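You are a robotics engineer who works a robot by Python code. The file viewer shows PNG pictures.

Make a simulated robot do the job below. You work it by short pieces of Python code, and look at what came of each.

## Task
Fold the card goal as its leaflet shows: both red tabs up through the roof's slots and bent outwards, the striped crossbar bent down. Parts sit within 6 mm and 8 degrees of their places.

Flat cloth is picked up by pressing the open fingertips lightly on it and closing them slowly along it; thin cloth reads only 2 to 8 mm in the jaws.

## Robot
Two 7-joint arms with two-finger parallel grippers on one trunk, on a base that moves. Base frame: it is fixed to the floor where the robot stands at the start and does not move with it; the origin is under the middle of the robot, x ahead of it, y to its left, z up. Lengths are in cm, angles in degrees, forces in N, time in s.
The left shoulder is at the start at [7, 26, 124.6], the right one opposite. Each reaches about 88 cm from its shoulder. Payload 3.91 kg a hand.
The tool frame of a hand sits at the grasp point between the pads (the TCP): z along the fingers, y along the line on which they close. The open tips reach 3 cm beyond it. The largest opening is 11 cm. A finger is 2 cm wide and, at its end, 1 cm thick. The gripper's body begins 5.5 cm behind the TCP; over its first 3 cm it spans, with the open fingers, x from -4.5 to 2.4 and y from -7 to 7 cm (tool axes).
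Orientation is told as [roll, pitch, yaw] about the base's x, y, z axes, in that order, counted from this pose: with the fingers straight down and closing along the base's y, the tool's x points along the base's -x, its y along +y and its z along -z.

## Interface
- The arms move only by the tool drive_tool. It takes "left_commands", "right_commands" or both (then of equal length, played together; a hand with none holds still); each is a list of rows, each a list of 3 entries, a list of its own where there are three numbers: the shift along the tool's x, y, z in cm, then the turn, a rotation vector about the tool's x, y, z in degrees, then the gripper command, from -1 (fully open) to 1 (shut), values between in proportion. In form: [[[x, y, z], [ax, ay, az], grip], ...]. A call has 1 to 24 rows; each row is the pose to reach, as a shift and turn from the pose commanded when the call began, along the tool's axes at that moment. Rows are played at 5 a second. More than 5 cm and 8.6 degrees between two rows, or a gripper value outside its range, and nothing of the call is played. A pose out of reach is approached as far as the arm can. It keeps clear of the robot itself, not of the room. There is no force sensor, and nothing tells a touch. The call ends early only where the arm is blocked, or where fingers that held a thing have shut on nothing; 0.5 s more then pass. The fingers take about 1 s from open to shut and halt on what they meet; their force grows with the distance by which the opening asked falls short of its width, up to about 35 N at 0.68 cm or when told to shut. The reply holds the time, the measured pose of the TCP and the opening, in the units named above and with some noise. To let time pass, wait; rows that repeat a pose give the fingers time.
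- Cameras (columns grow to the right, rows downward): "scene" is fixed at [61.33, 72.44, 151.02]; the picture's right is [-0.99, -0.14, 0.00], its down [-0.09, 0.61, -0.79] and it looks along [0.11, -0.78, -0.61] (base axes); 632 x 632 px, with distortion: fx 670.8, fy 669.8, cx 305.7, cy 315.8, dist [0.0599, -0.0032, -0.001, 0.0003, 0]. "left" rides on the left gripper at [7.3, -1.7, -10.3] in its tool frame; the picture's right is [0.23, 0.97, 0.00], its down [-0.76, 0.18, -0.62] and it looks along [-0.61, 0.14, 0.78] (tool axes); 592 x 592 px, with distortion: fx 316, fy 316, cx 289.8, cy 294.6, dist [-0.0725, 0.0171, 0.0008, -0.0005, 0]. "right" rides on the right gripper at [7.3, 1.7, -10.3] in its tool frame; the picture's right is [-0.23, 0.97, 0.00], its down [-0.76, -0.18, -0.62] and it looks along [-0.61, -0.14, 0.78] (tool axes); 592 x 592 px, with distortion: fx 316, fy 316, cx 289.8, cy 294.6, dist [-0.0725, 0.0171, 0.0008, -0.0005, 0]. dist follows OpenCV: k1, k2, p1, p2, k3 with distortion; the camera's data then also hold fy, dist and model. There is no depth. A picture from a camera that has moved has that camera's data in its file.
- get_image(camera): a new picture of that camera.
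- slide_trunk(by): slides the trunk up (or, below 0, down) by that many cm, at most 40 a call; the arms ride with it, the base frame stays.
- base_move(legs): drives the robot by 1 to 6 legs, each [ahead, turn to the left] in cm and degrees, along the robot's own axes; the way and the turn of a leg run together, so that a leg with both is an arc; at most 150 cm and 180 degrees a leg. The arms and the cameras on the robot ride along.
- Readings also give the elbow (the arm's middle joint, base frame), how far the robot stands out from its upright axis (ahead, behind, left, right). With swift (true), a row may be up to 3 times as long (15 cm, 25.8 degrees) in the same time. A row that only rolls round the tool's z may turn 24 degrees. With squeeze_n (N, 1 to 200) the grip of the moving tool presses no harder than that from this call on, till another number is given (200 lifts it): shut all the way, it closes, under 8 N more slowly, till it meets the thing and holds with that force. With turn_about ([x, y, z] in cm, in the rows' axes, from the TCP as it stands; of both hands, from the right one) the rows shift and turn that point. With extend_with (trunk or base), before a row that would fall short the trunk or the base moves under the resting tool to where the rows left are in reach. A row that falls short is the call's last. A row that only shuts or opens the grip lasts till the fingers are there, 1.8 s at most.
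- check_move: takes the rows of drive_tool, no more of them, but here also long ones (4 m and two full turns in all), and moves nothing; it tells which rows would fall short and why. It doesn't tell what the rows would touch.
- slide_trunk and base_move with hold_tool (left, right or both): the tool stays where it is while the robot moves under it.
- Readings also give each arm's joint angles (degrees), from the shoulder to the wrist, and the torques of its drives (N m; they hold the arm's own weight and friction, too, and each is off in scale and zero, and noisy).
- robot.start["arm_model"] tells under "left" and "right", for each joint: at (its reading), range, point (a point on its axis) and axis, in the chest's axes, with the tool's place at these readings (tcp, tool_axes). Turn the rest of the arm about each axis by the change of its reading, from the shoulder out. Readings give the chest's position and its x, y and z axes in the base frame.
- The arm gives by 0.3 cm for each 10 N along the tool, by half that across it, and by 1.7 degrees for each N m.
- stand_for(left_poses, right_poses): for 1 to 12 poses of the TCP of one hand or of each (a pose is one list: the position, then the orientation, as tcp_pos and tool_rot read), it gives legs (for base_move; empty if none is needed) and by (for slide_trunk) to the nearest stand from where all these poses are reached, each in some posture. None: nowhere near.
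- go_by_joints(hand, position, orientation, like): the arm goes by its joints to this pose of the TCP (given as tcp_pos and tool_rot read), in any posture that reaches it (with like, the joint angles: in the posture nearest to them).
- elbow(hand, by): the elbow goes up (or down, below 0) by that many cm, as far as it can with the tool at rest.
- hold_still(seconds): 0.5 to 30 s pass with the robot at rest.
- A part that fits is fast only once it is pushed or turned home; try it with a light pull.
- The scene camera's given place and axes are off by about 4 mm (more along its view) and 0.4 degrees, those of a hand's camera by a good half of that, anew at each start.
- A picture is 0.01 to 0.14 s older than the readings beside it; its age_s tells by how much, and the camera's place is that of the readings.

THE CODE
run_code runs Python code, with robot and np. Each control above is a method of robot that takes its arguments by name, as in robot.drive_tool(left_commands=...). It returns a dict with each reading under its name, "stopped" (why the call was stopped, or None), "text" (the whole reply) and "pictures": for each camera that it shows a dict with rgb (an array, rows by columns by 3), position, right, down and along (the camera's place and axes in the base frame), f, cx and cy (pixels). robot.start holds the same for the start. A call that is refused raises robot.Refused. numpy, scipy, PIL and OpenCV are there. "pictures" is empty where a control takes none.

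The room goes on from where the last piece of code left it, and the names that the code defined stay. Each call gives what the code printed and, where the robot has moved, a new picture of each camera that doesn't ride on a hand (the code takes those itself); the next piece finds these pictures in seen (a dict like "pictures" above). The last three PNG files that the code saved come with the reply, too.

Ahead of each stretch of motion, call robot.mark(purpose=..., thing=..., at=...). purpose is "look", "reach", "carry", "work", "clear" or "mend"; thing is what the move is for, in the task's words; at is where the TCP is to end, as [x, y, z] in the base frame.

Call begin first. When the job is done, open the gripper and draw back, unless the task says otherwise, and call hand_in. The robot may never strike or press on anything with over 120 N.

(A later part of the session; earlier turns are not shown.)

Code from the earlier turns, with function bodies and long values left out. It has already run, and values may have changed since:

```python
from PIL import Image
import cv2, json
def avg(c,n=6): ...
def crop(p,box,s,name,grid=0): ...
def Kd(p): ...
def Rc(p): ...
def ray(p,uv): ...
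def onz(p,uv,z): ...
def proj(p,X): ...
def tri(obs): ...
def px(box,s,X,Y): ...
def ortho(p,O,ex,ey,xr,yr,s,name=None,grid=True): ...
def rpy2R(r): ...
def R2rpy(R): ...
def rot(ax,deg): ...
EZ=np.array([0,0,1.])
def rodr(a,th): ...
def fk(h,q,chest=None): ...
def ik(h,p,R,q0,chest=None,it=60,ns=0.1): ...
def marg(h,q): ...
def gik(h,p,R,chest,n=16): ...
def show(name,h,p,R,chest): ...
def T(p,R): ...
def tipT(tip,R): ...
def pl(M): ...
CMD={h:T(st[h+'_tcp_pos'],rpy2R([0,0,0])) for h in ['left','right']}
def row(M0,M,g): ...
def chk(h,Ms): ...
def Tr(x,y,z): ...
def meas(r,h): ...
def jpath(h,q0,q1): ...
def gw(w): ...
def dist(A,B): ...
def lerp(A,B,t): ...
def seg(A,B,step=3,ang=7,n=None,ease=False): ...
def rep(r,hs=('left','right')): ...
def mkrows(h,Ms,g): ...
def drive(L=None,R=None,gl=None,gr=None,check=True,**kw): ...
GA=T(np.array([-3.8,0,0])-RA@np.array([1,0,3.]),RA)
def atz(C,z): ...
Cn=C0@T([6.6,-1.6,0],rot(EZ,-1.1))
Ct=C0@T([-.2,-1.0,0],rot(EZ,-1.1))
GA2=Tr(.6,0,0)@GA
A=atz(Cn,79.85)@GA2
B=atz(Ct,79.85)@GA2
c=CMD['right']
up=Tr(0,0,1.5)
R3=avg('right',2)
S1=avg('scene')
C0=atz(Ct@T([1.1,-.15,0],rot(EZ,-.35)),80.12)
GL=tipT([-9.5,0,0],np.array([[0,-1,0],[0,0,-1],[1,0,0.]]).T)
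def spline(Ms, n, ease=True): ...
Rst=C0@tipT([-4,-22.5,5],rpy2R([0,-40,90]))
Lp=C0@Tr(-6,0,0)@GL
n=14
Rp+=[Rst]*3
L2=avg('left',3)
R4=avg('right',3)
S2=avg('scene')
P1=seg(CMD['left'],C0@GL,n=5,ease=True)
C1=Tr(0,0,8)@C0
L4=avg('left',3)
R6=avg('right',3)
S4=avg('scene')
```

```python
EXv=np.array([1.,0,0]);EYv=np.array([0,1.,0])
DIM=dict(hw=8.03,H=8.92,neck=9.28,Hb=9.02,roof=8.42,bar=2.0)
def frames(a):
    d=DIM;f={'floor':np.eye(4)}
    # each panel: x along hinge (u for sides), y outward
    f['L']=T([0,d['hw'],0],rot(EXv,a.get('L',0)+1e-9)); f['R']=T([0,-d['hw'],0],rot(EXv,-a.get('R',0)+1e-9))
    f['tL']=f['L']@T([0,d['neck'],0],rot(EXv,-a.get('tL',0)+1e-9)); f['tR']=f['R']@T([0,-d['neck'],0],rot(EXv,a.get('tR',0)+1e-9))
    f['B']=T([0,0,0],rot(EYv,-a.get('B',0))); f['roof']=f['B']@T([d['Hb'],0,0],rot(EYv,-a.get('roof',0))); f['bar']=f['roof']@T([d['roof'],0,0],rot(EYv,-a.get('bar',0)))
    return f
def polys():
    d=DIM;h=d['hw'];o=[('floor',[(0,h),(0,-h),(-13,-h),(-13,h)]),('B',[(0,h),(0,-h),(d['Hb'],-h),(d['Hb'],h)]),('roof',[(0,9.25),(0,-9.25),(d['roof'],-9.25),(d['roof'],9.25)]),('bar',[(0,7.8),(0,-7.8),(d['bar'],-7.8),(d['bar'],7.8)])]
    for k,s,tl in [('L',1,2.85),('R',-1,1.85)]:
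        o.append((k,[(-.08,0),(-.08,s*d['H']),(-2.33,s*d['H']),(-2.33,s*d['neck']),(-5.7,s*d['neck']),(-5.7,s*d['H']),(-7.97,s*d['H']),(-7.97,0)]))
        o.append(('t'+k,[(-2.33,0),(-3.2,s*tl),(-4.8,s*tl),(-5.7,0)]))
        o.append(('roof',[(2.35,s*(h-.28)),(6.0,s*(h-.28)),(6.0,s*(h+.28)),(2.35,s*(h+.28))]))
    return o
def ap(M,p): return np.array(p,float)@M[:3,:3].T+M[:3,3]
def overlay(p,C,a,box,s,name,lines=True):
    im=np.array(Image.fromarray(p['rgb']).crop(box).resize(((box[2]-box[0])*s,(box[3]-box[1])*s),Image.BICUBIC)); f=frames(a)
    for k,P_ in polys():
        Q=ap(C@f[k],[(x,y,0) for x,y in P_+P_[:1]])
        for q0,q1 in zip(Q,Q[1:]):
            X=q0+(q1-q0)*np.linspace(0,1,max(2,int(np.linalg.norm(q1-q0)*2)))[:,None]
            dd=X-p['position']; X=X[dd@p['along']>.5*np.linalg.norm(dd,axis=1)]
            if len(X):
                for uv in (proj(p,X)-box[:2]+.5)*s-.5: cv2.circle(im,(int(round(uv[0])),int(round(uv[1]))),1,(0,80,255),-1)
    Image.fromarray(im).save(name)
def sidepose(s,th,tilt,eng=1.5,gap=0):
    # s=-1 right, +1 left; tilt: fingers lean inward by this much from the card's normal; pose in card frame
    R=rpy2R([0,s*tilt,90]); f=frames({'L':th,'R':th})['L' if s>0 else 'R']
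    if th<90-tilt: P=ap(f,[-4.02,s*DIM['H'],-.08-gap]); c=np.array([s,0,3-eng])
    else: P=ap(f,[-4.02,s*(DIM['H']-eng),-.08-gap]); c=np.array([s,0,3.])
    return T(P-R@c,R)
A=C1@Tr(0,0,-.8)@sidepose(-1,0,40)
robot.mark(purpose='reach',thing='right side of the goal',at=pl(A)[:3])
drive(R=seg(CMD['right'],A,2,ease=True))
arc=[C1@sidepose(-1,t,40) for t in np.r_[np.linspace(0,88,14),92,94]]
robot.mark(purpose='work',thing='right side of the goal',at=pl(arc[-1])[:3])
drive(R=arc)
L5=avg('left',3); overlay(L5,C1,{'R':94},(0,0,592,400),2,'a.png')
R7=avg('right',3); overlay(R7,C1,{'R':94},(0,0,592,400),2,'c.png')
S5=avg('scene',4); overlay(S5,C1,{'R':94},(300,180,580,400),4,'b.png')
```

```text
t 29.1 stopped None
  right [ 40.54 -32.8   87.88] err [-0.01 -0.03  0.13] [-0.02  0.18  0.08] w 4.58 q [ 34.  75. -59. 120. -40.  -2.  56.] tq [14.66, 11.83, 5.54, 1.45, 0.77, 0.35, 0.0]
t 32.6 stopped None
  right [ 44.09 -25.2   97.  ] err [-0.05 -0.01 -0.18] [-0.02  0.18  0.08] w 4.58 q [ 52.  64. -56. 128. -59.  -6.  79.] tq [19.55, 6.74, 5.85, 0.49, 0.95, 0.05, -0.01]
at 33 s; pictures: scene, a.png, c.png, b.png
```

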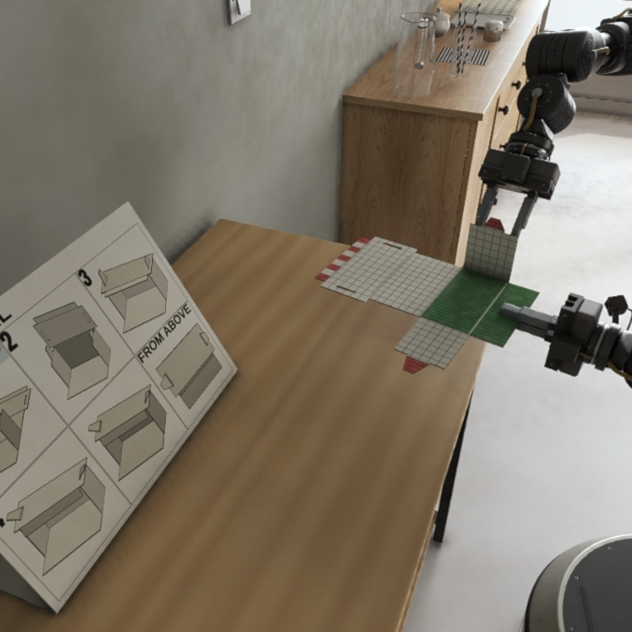

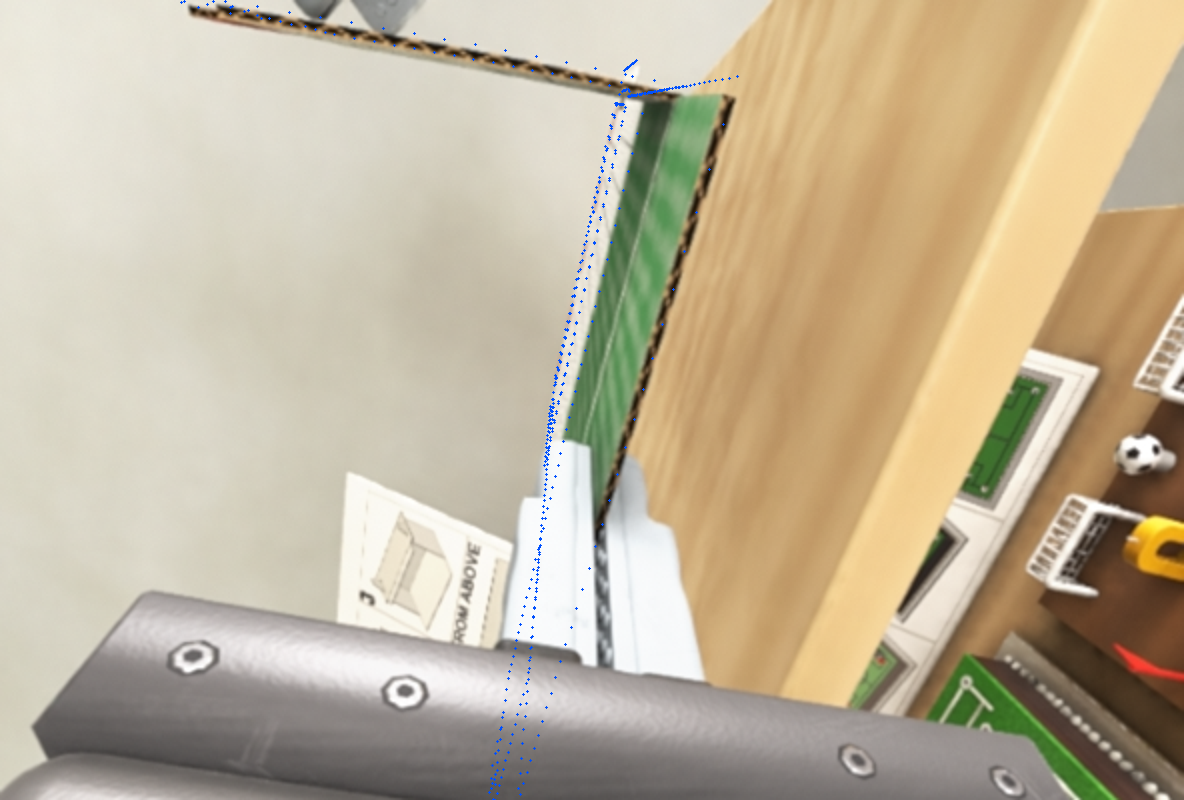

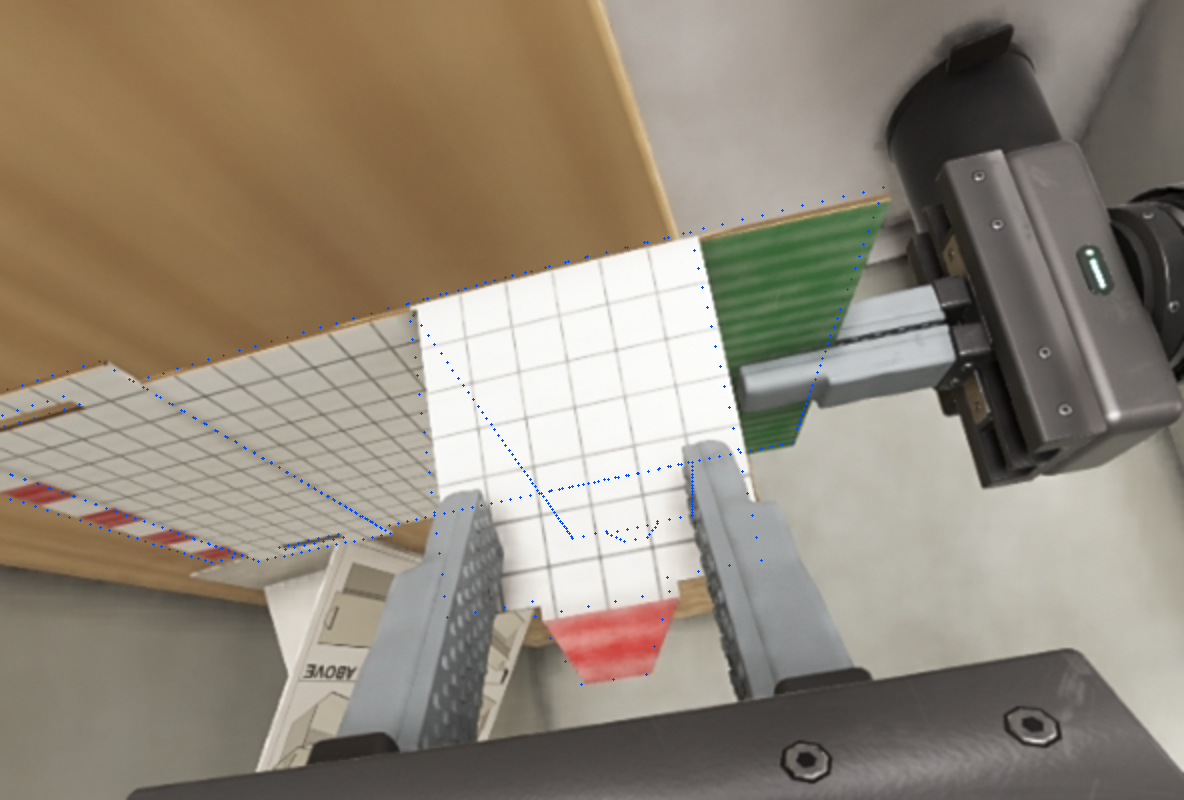

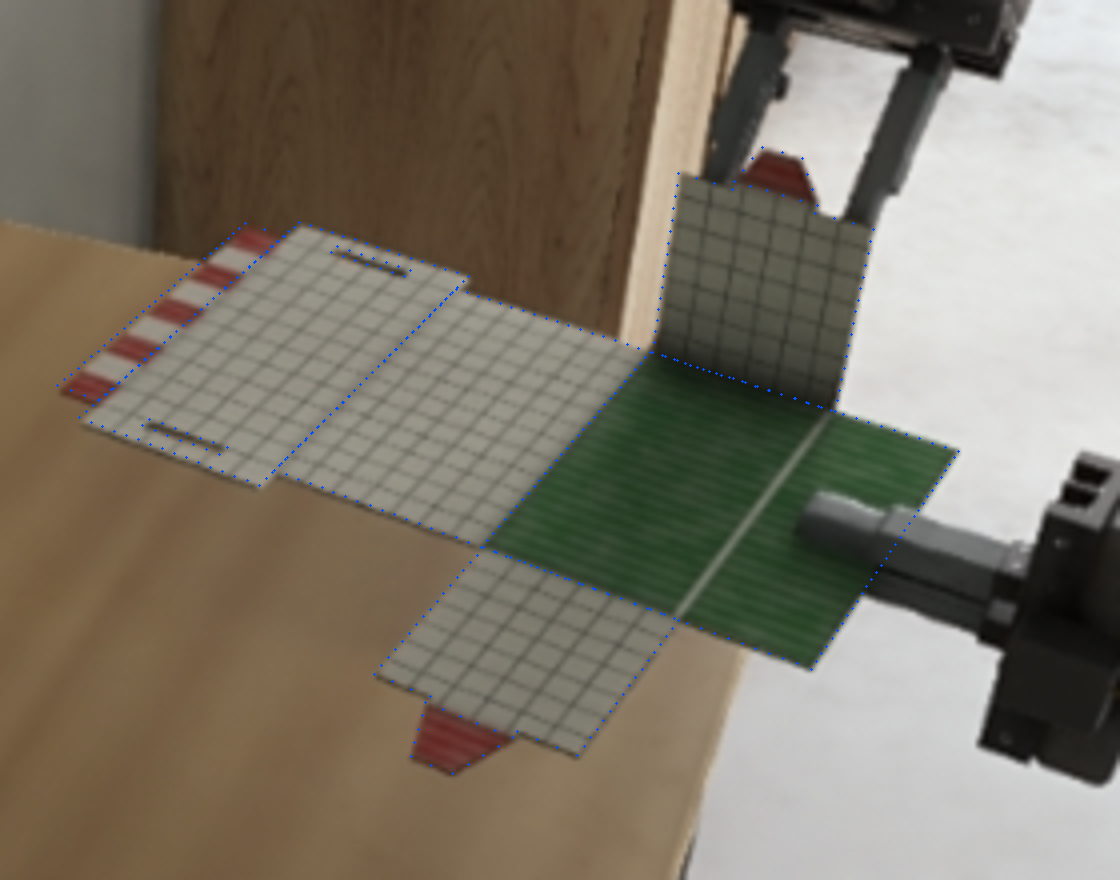

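```python
def edge_angle(p,C,u,p0,p1,half=.5):
    # dark cut edge between (v,z) points p0,p1 in the plane u; returns angle from +v, point
    p0=np.array(p0,float);p1=np.array(p1,float)
    for it in range(3):
        d=(p1-p0)/np.linalg.norm(p1-p0); n=np.array([-d[1],d[0]]); ts=np.linspace(0,1,120); hs=np.linspace(-half,half,int(half*200)+1)
        G=p0+(p1-p0)*ts[:,None,None]+hs[None,:,None]*n
        X=ap(C,np.c_[np.full(G.size//2,u),G.reshape(-1,2)]); uv=proj(p,X).reshape(G.shape).astype(np.float32)
        g=cv2.remap(p['rgb'][...,1].astype(np.float32),uv[...,0],uv[...,1],cv2.INTER_LINEAR,borderValue=255)
        g=cv2.blur(g,(7,13)); h=hs[g.argmin(1)]; ok=g.min(1)<110
        for j in range(3):
            c=np.polyfit(ts[ok],h[ok],1); e=abs(np.polyval(c,ts)-h); ok=ok&(e<max(.03,2*np.median(e[ok])))
        p0,p1=p0+n*c[1],p1+n*(c[0]+c[1]); half=.25
    return np.degrees(np.arctan2(*(p1-p0)[::-1])),p0,p1,int(ok.sum())
def front(p,C,name,u=-7.97,xr=(-12,10),yr=(-14,2),s=50): return ortho(p,ap(C,[u,0,0]),-C[:3,1],-C[:3,2],xr,yr,s,name)
print('floor',edge_angle(L5,C1,-13,(-7.3,0),(-1.5,0)),edge_angle(L4,C1,-13,(-7.3,0),(-1.5,0)))
print('wall',edge_angle(L5,C1,-7.97,(-7.8,1),(-7.2,8)))
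robot.mark(purpose='work',thing='right side of the goal',at=pl(C1@sidepose(-1,66,40))[:3])
drive(R=[C1@sidepose(-1,t,40) for t in [88,80,72,66]])
L6=avg('left',3); front(L6,C1,'a.png')
R8=avg('right',3); overlay(R8,C1,{'R':80},(0,0,592,400),2,'c.png')
S6=avg('scene',4); overlay(S6,C1,{'R':80},(300,180,580,400),4,'b.png')
```

```text
floor (np.float64(0.1926315802565459), array([-7.3 ,  0.02]), array([-1.5 ,  0.04]), 120) (np.float64(0.31235639268309084), array([-7.3 ,  0.03]), array([-1.5 ,  0.06]), 120)
wall (np.float64(86.37078915394638), array([-7.78,  1.  ]), array([-7.33,  8.01]), 120)
t 33.9 stopped None
  right [ 42.52 -28.43  96.5 ] err [-0.11 -0.05 -0.02] [-0.02  0.18  0.08] w 4.58 q [ 49.  71. -55. 128. -55.  -3.  74.] tq [17.56, 8.44, 5.43, 0.63, 0.95, 0.09, 0.04]
at 34 s; pictures: scene, a.png, c.png, b.png
```

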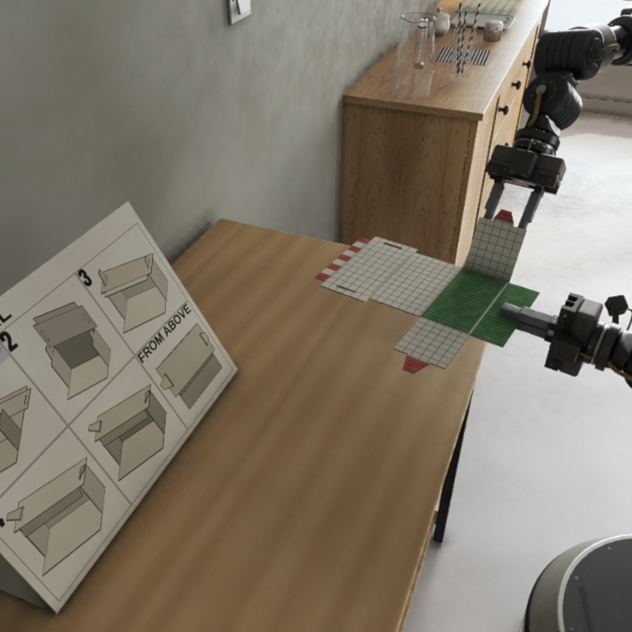

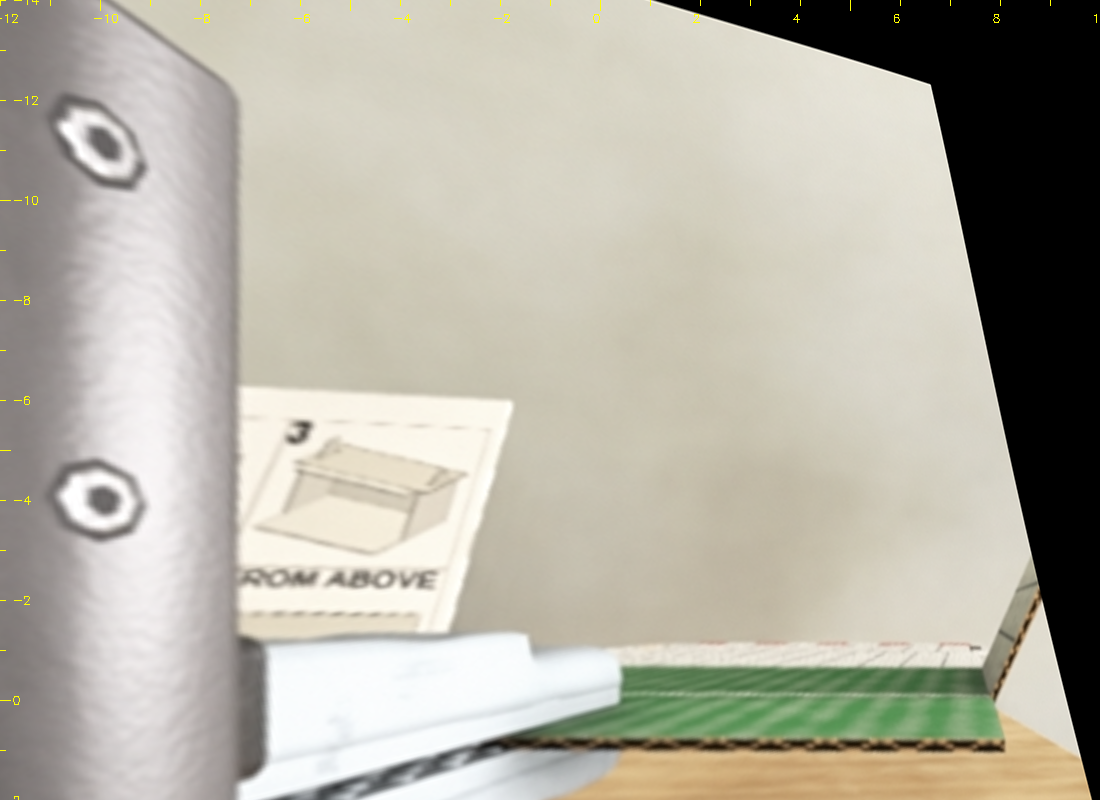

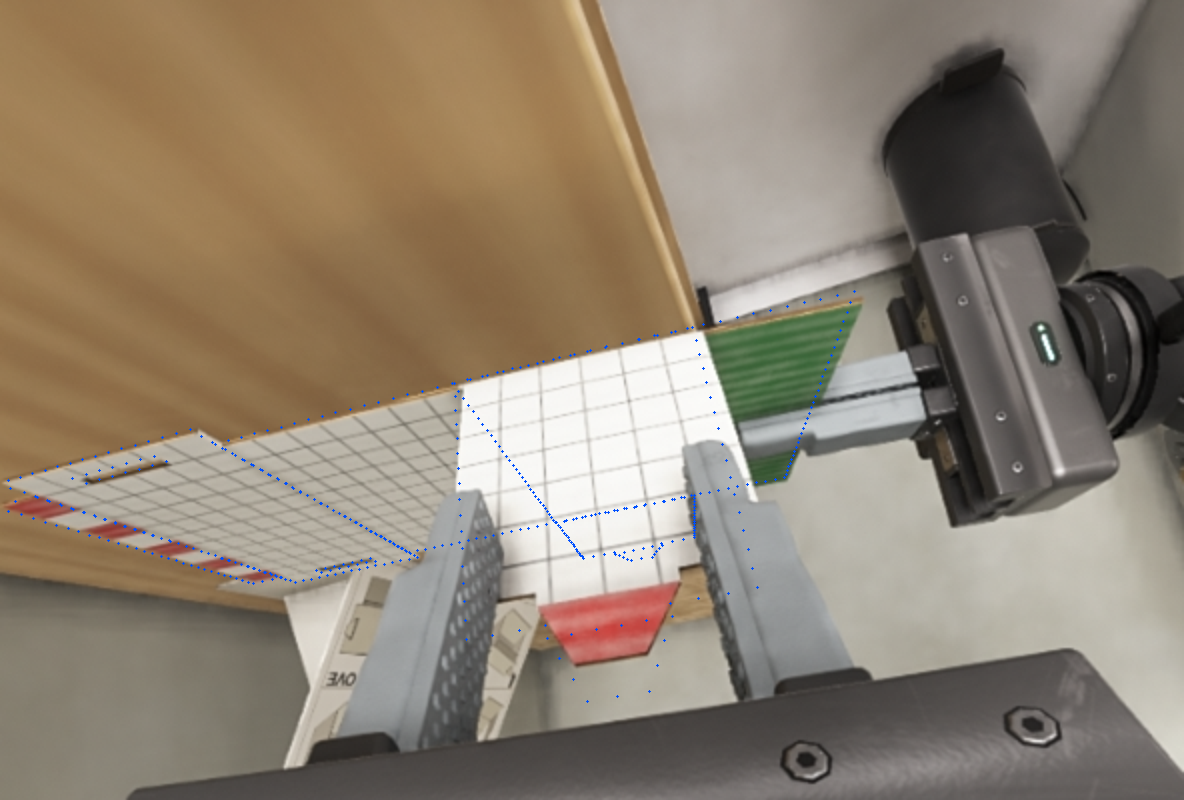

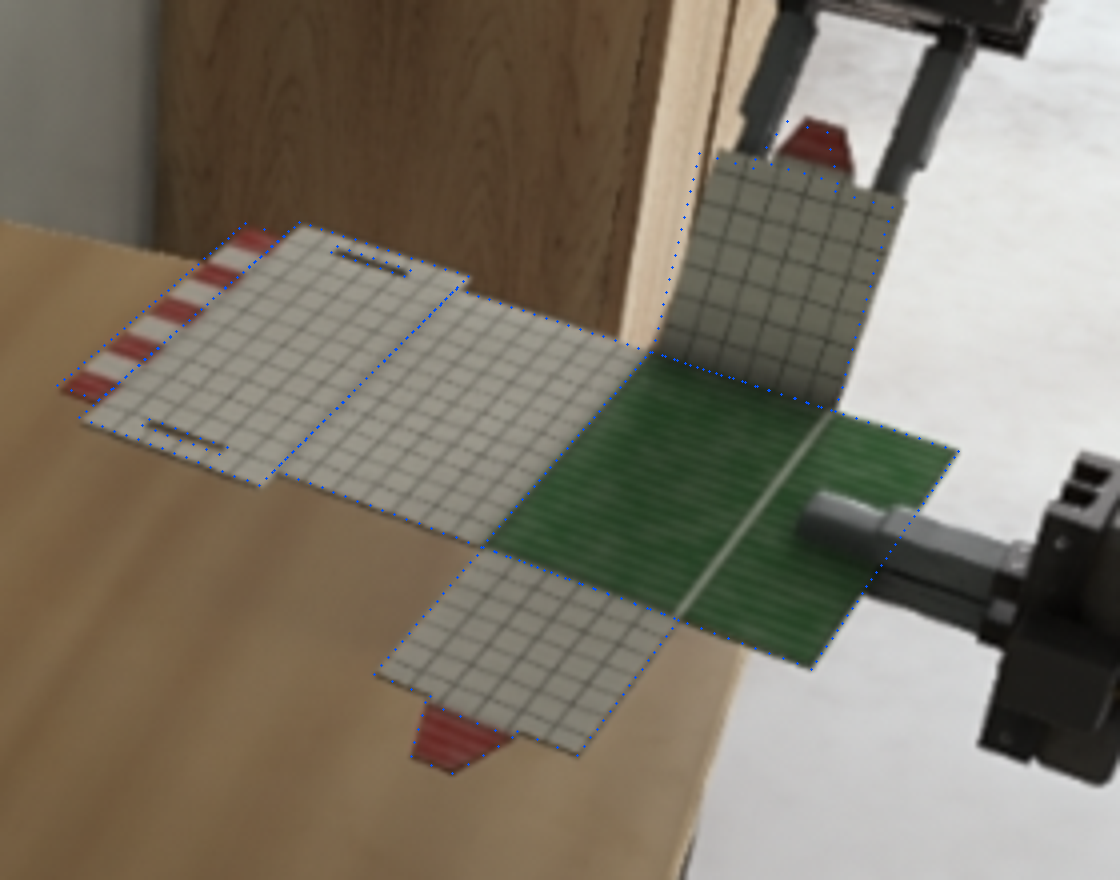

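```python
print('wall',edge_angle(L6,C1,-7.97,(-7.95,.2),(-8.7,2.0),.2))
from scipy.ndimage import map_coordinates, gaussian_filter
def redmask(p):
    a=p['rgb'].astype(float); return np.clip(((a[...,0]-a[...,1])/(a.sum(2)+1)-.10)/.12,0,1)*((a[...,1]-a[...,2])/(a.sum(2)+1)<.07)
def redc(p,uv,rad=14):
    m=redmask(p); Y,X=np.mgrid[:m.shape[0],:m.shape[1]]; m=m*((X-uv[0])**2+(Y-uv[1])**2<rad**2); return np.array([(m*X).sum(),(m*Y).sum()])/m.sum()
def tabc(C,k,th,tb=0): return ap(C@frames({k:th,'t'+k:tb})['t'+k],[-4.02,1.25 if k=='L' else -.82,0])
for S,th in [(S4,0),(S5,93.9),(S6,66)]:
    c=redc(S,proj(S,tabc(C1,'R',th))[0]); print(th,c,[ (c-proj(S,tabc(C1,'R',t))[0]) for t in [th,th+2]])
front(L6,C1,'a.png',xr=(6,10),yr=(-4,1),s=200); crop(R8,(200,180,400,350),6,'b.png'); crop(R7,(200,180,400,350),6,'c.png')
```

```text
wall (np.float64(114.17773157957319), array([-7.92,  0.21]), array([-8.72,  1.99]), 120)
0 [507.23 247.58] [array([ 0.14, -0.18]), array([-0.23,  1.53])]
93.9 [494.31 223.65] [array([0.09, 0.33]), array([ 0.97, -0.8 ])]
66 [504.45 215.91] [array([0.  , 0.55]), array([0.58, 0.47])]
at 34 s; pictures: a.png, b.png, c.png
```

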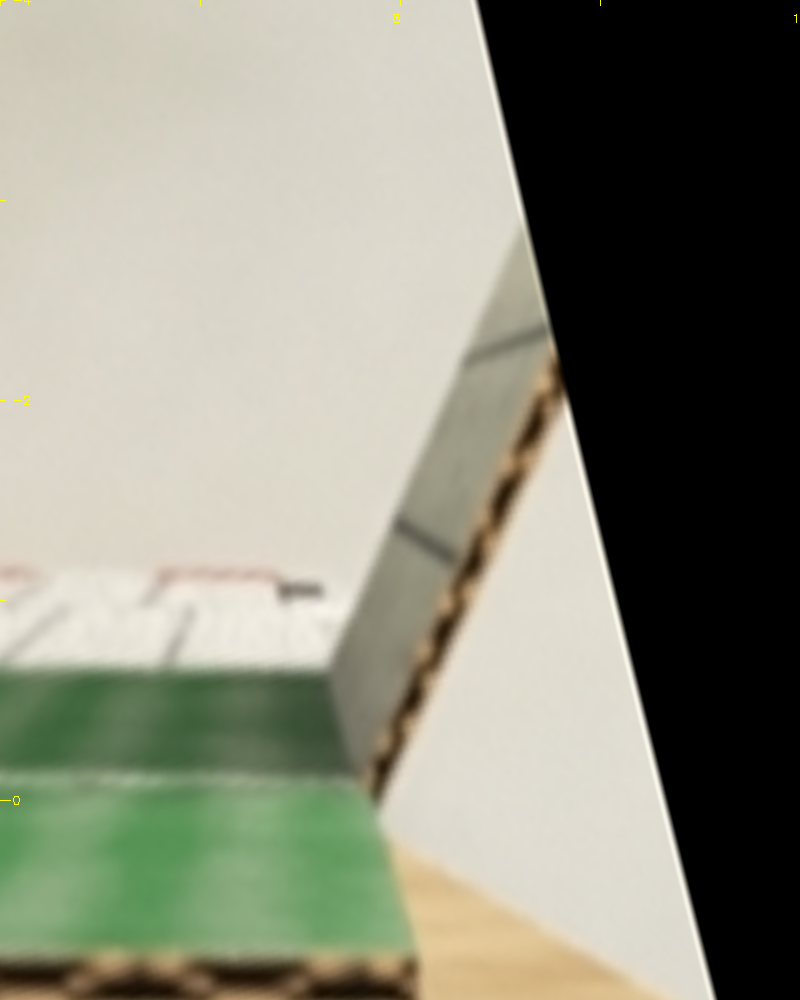

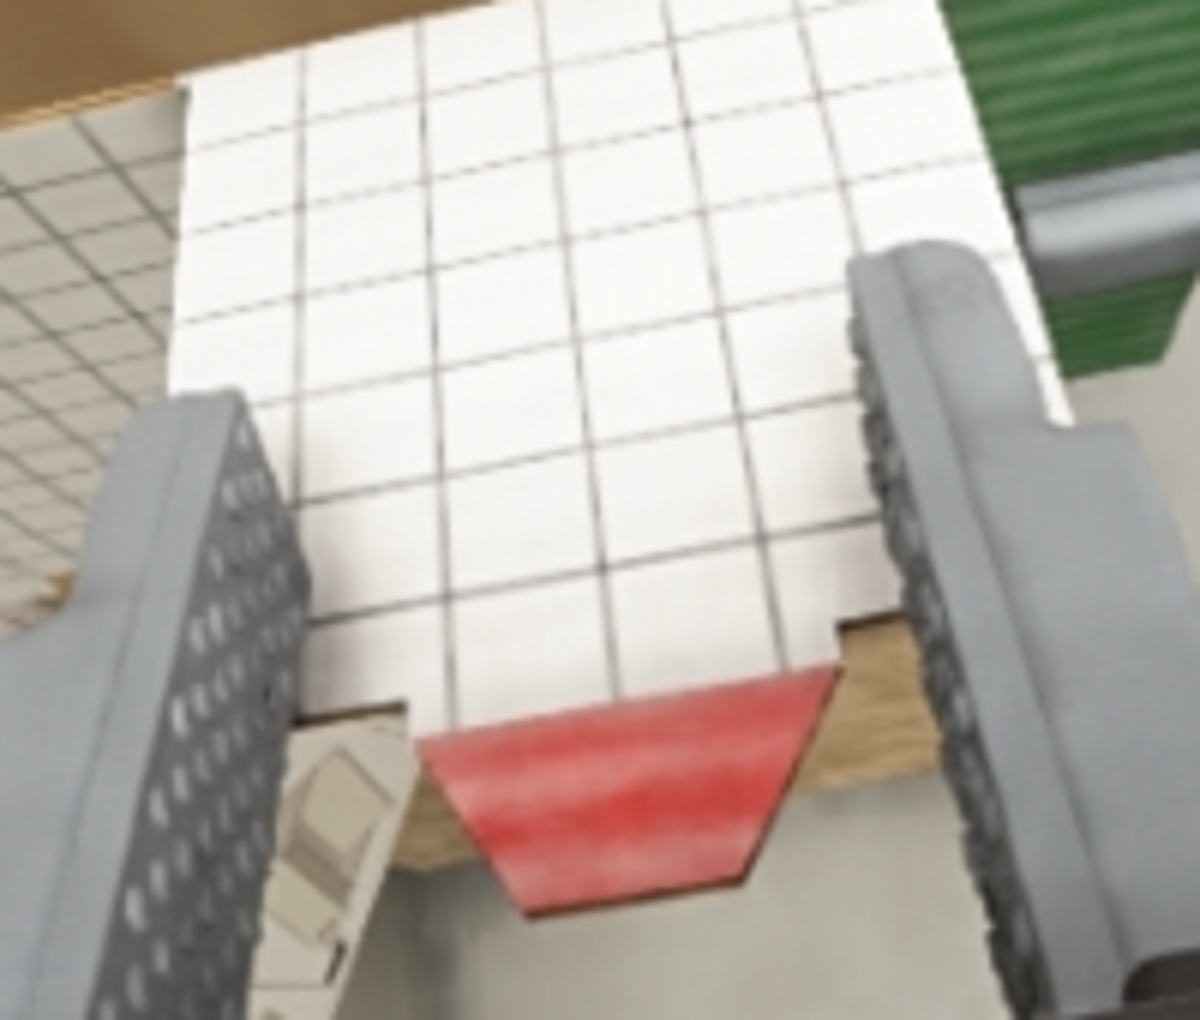

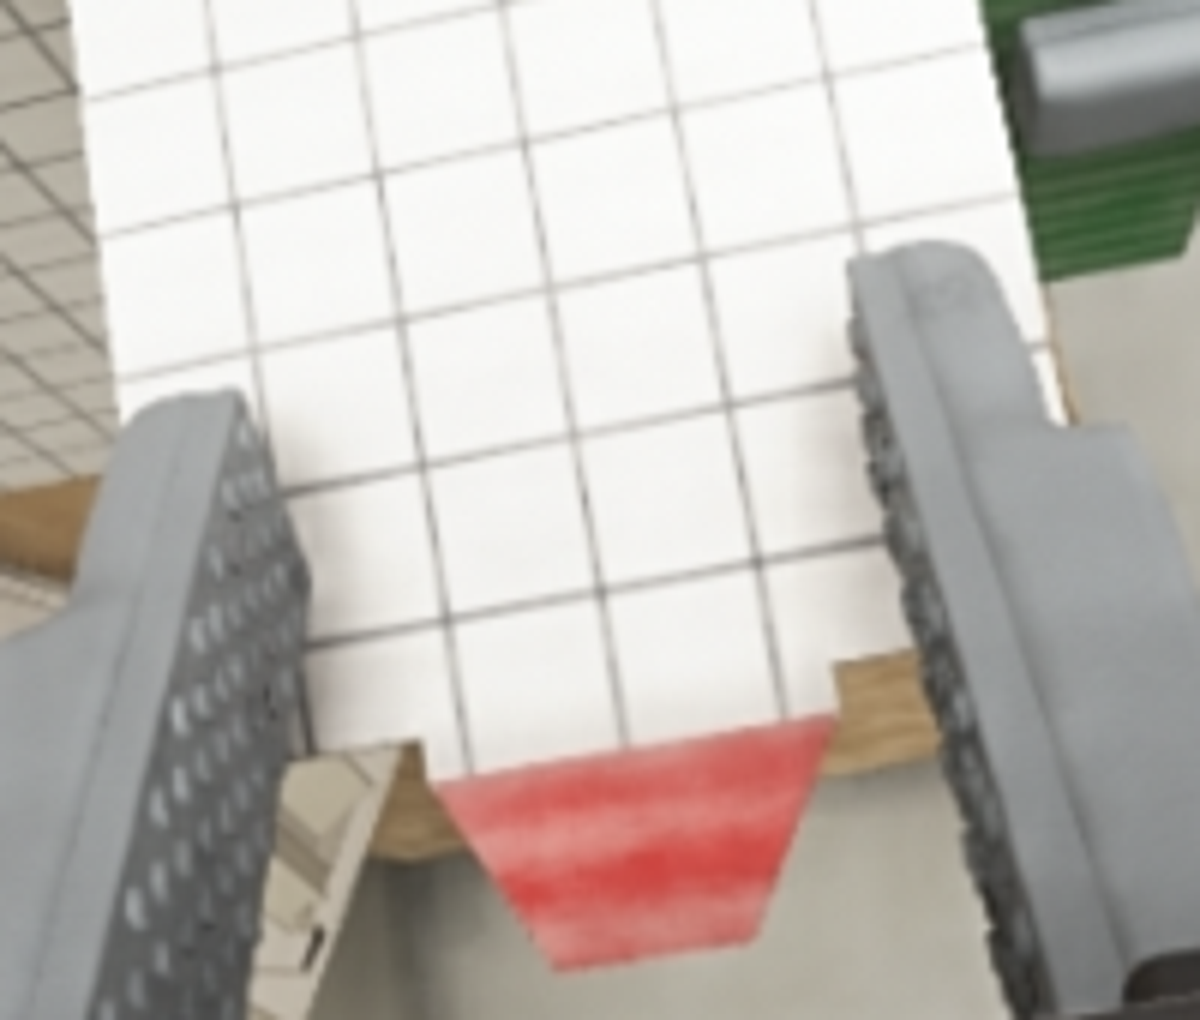

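```python
def wallR(p,C,guess=None):
    best=None
    for th in np.arange(55,150,1.) if guess is None else [guess]:
        rr=np.linspace(.8,2.0 if th<72 else 3.0 if th<80 else 4.5,60); uv=proj(p,ap(C,np.c_[np.full(60,-7.97),-7.84-rr*np.cos(np.radians(th)),rr*np.sin(np.radians(th))]))
        v=map_coordinates(p['rgb'][...,2].astype(float),uv[:,::-1].T,order=1,cval=255).mean()
        if best is None or v<best[0]: best=(v,th)
    th=best[1]; d=np.array([-np.cos(np.radians(th)),np.sin(np.radians(th))]); b=np.array([-7.84,0])
    rm=8.5
    while proj(p,ap(C,[-7.97,*(b+d*rm)]))[0,1]<4: rm-=.1
    a,p0,p1,n=edge_angle(p,C,-7.97,b+d*(.8 if th>85 else .2),b+d*rm,.2)
    return round(180-a+.25,2),round(rm,1),n
def curC(p): # card frame that keeps the first calibration of the left camera
    return T(p['position'],Rc(p).T)@np.linalg.inv(T(L5['position'],Rc(L5).T))@C1
print(wallR(L5,C1),wallR(L6,C1))
robot.mark(purpose='work',thing='right side of the goal',at=pl(C1@sidepose(-1,118,40))[:3])
drive(R=[C1@sidepose(-1,t,40) for t in [73,83,93,103,111,116,118]])
L7=avg('left',1); print(wallR(L7,curC(L7)))
drive(R=[C1@sidepose(-1,t,40) for t in [112,102,92,83,77]])
L8=avg('left',2); print(wallR(L8,curC(L8)))
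front(L7,C1,'a.png');front(L8,C1,'b.png');
```

```text
(np.float64(93.87), 8.5, 120) (np.float64(66.04), 2.1, 120)
t 35.7 stopped None
  right [ 45.53 -22.52  96.34] err [ 0.11 -0.02 -0.02] [-0.02  0.18  0.08] w 4.58 q [ 53.  59. -56. 126. -61. -10.  80.] tq [20.45, 5.47, 5.29, 0.99, 1.0, 0.01, -0.05]
(np.float64(117.05), 8.5, 120)
t 37.2 stopped None
  right [ 43.24 -27.23  96.97] err [ 0.03 -0.07 -0.02] [-0.02  0.18  0.08] w 4.58 q [ 50.  68. -54. 128. -57.  -4.  76.] tq [18.36, 7.86, 5.92, 0.27, 0.86, 0.12, -0.07]
(np.float64(76.44), 2.8, 120)
at 37 s; pictures: scene, a.png, b.png
```

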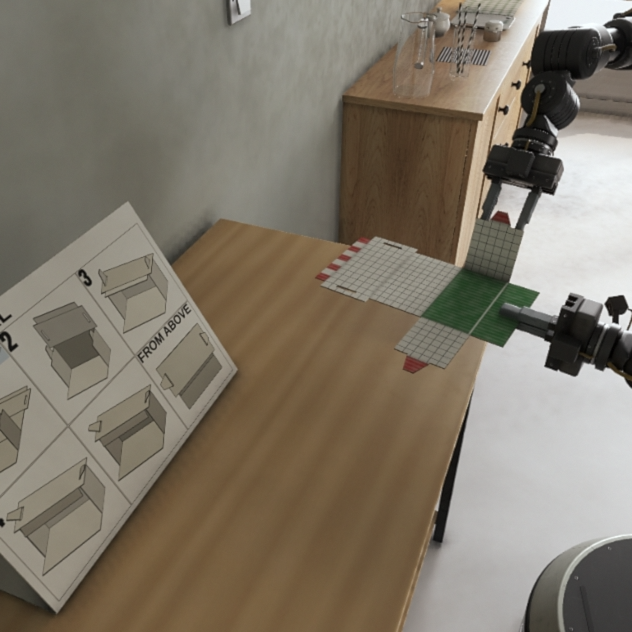

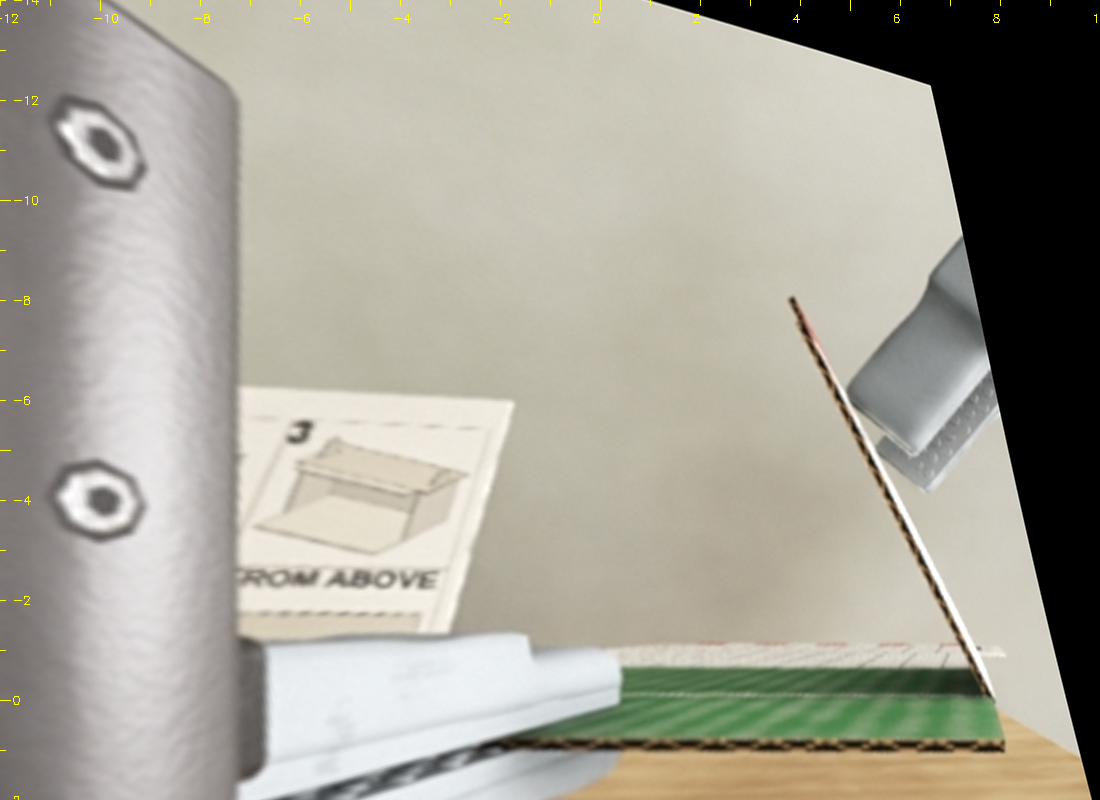

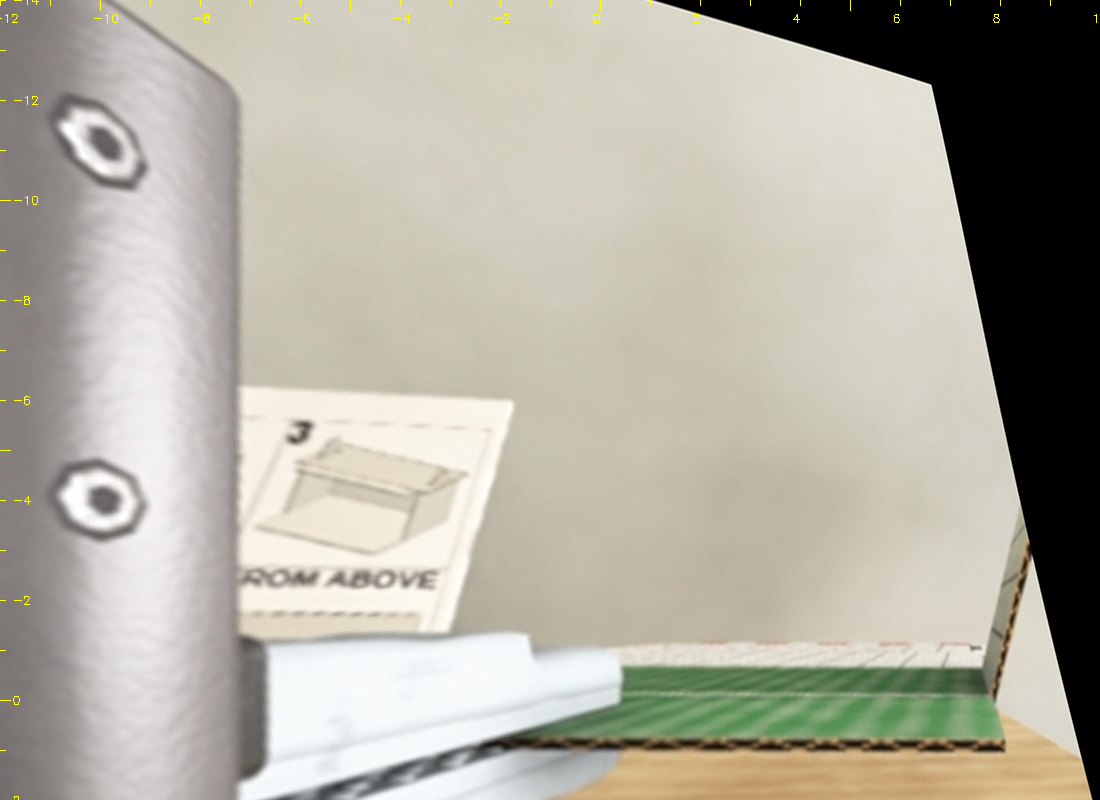

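```python
robot.mark(purpose='work',thing='right side of the goal',at=pl(C1@sidepose(-1,48,40))[:3])
drive(R=[C1@sidepose(-1,t,40) for t in [71,62,53,48]])
L9=avg('left',2); print(wallR(L9,curC(L9)))
front(L9,C1,'a.png',xr=(6,10),yr=(-4,1),s=200);
R9=avg('right',3); overlay(R9,C1,{'R':48},(0,0,592,400),2,'c.png')
S9=avg('scene',4); overlay(S9,C1,{'R':48},(300,180,580,400),4,'b.png')
```

```text
t 38.3 stopped None
  right [ 41.68 -30.09  95.29] err [-0.11  0.07  0.09] [0.03 0.07 0.11] w 4.58 q [ 44.  74. -54. 128. -52.  -2.  70.] tq [16.15, 9.81, 5.52, 0.78, 0.91, 0.25, 0.01]
(np.float64(56.14), 1.7, 120)
at 38 s; pictures: scene, a.png, c.png, b.png
```

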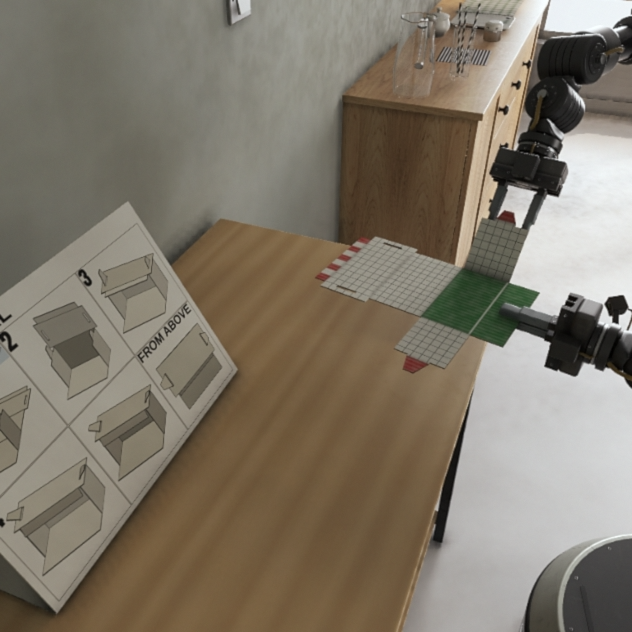

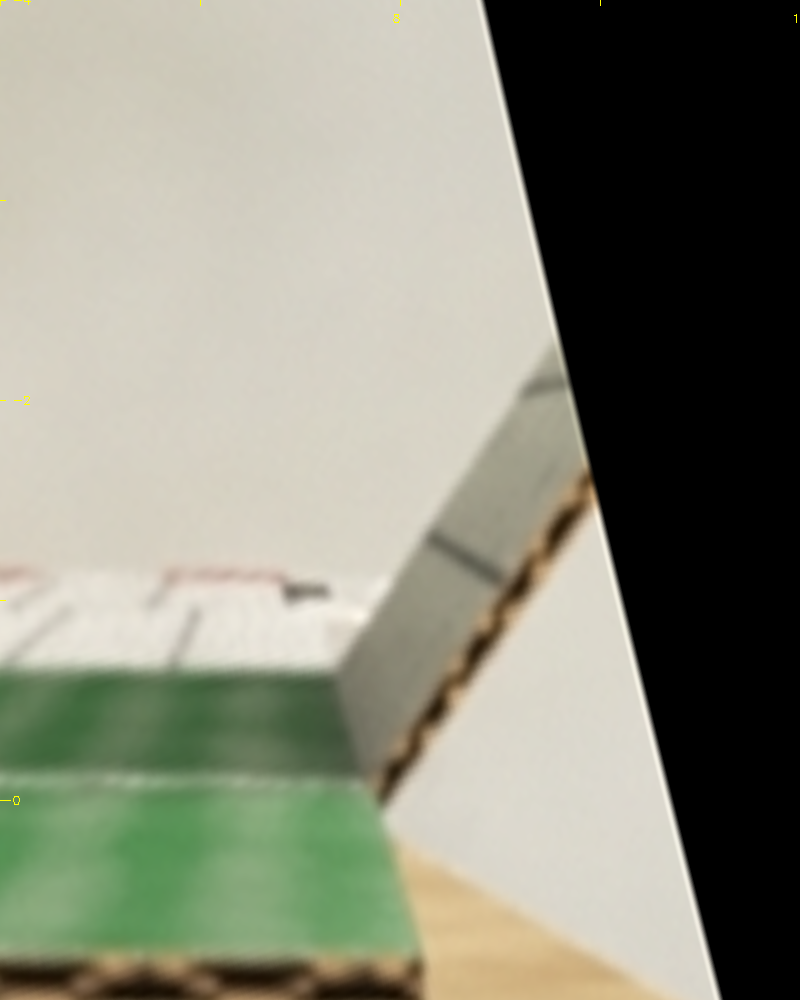

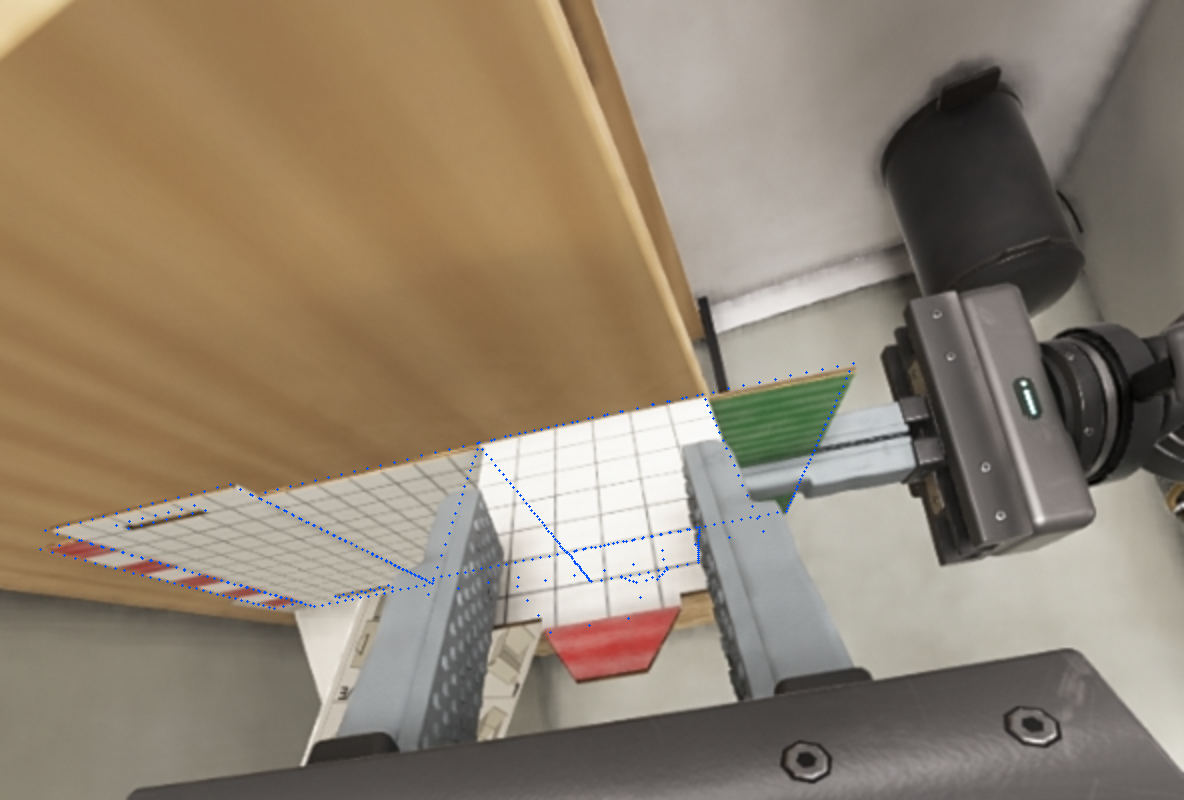

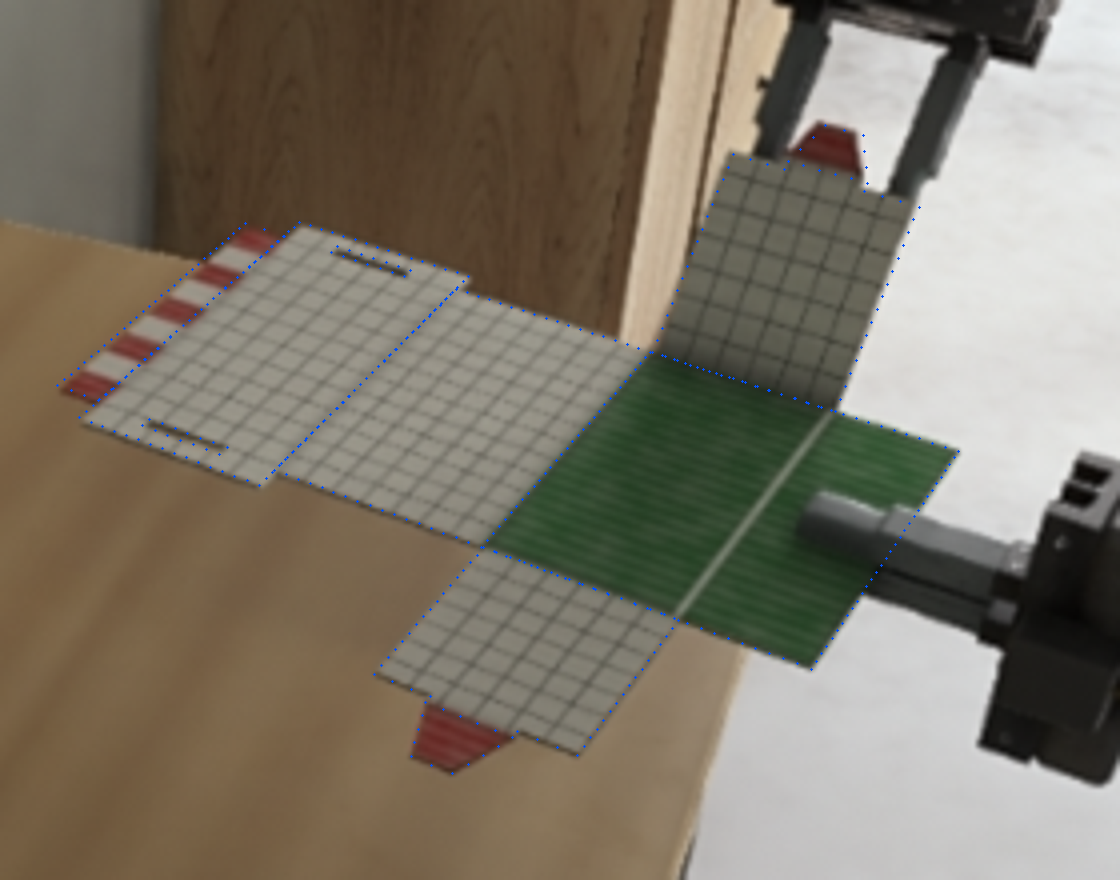

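```python
def sidepose(s,th,tilt,eng=1.5,gap=0):
    R=rpy2R([0,s*tilt,90]); f=frames({'L':th,'R':th})['L' if s>0 else 'R']
    if th<90-tilt: P=ap(f,[-4.02,s*DIM['H'],-.08-gap]); c=np.array([s,0,3-eng])
    else:
        ex_=max(0,(R@np.array([-2*s,0,0]))@f[:3,2])
        P=ap(f,[-4.02,s*(DIM['H']-eng),-.08-gap-ex_]); c=np.array([s,0,3.])
    return T(P-R@c,R)
L9=avg('left',2); print(wallR(L9,curC(L9)))
robot.mark(purpose='work',thing='right side of the goal',at=pl(C1@sidepose(-1,146,40))[:3])
drive(R=[C1@sidepose(-1,t,40) for t in [55,66,79,92,105,118,130,139,144,146]])
L7=avg('left',1); print(wallR(L7,curC(L7)))
drive(R=[C1@sidepose(-1,t,40) for t in [139,127,114,101,89,78,69,64]])
L8=avg('left',2); print(wallR(L8,curC(L8)))
front(L7,curC(L7),'a.png');front(L8,curC(L8),'b.png');
```

```text
(np.float64(56.15), 1.7, 120)
t 40.6 stopped None
  right [ 46.53 -20.19  94.14] err [ 0.01 -0.02 -0.02] [-0.02  0.18  0.08] w 4.58 q [ 52.  55. -59. 123. -60. -14.  78.] tq [21.04, 6.51, 6.01, 0.87, 1.04, 0.08, 0.01]
(np.float64(145.13), 8.5, 112)
t 42.5 stopped None
  right [ 42.54 -28.55  96.33] err [ 0.01  0.04 -0.08] [-0.02  0.18  0.08] w 4.58 q [ 48.  71. -55. 128. -55.  -3.  73.] tq [16.51, 9.33, 5.2, 0.85, 1.0, 0.13, -0.06]
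(np.float64(71.04), 2.4, 120)
at 42 s; pictures: scene, a.png, b.png
```

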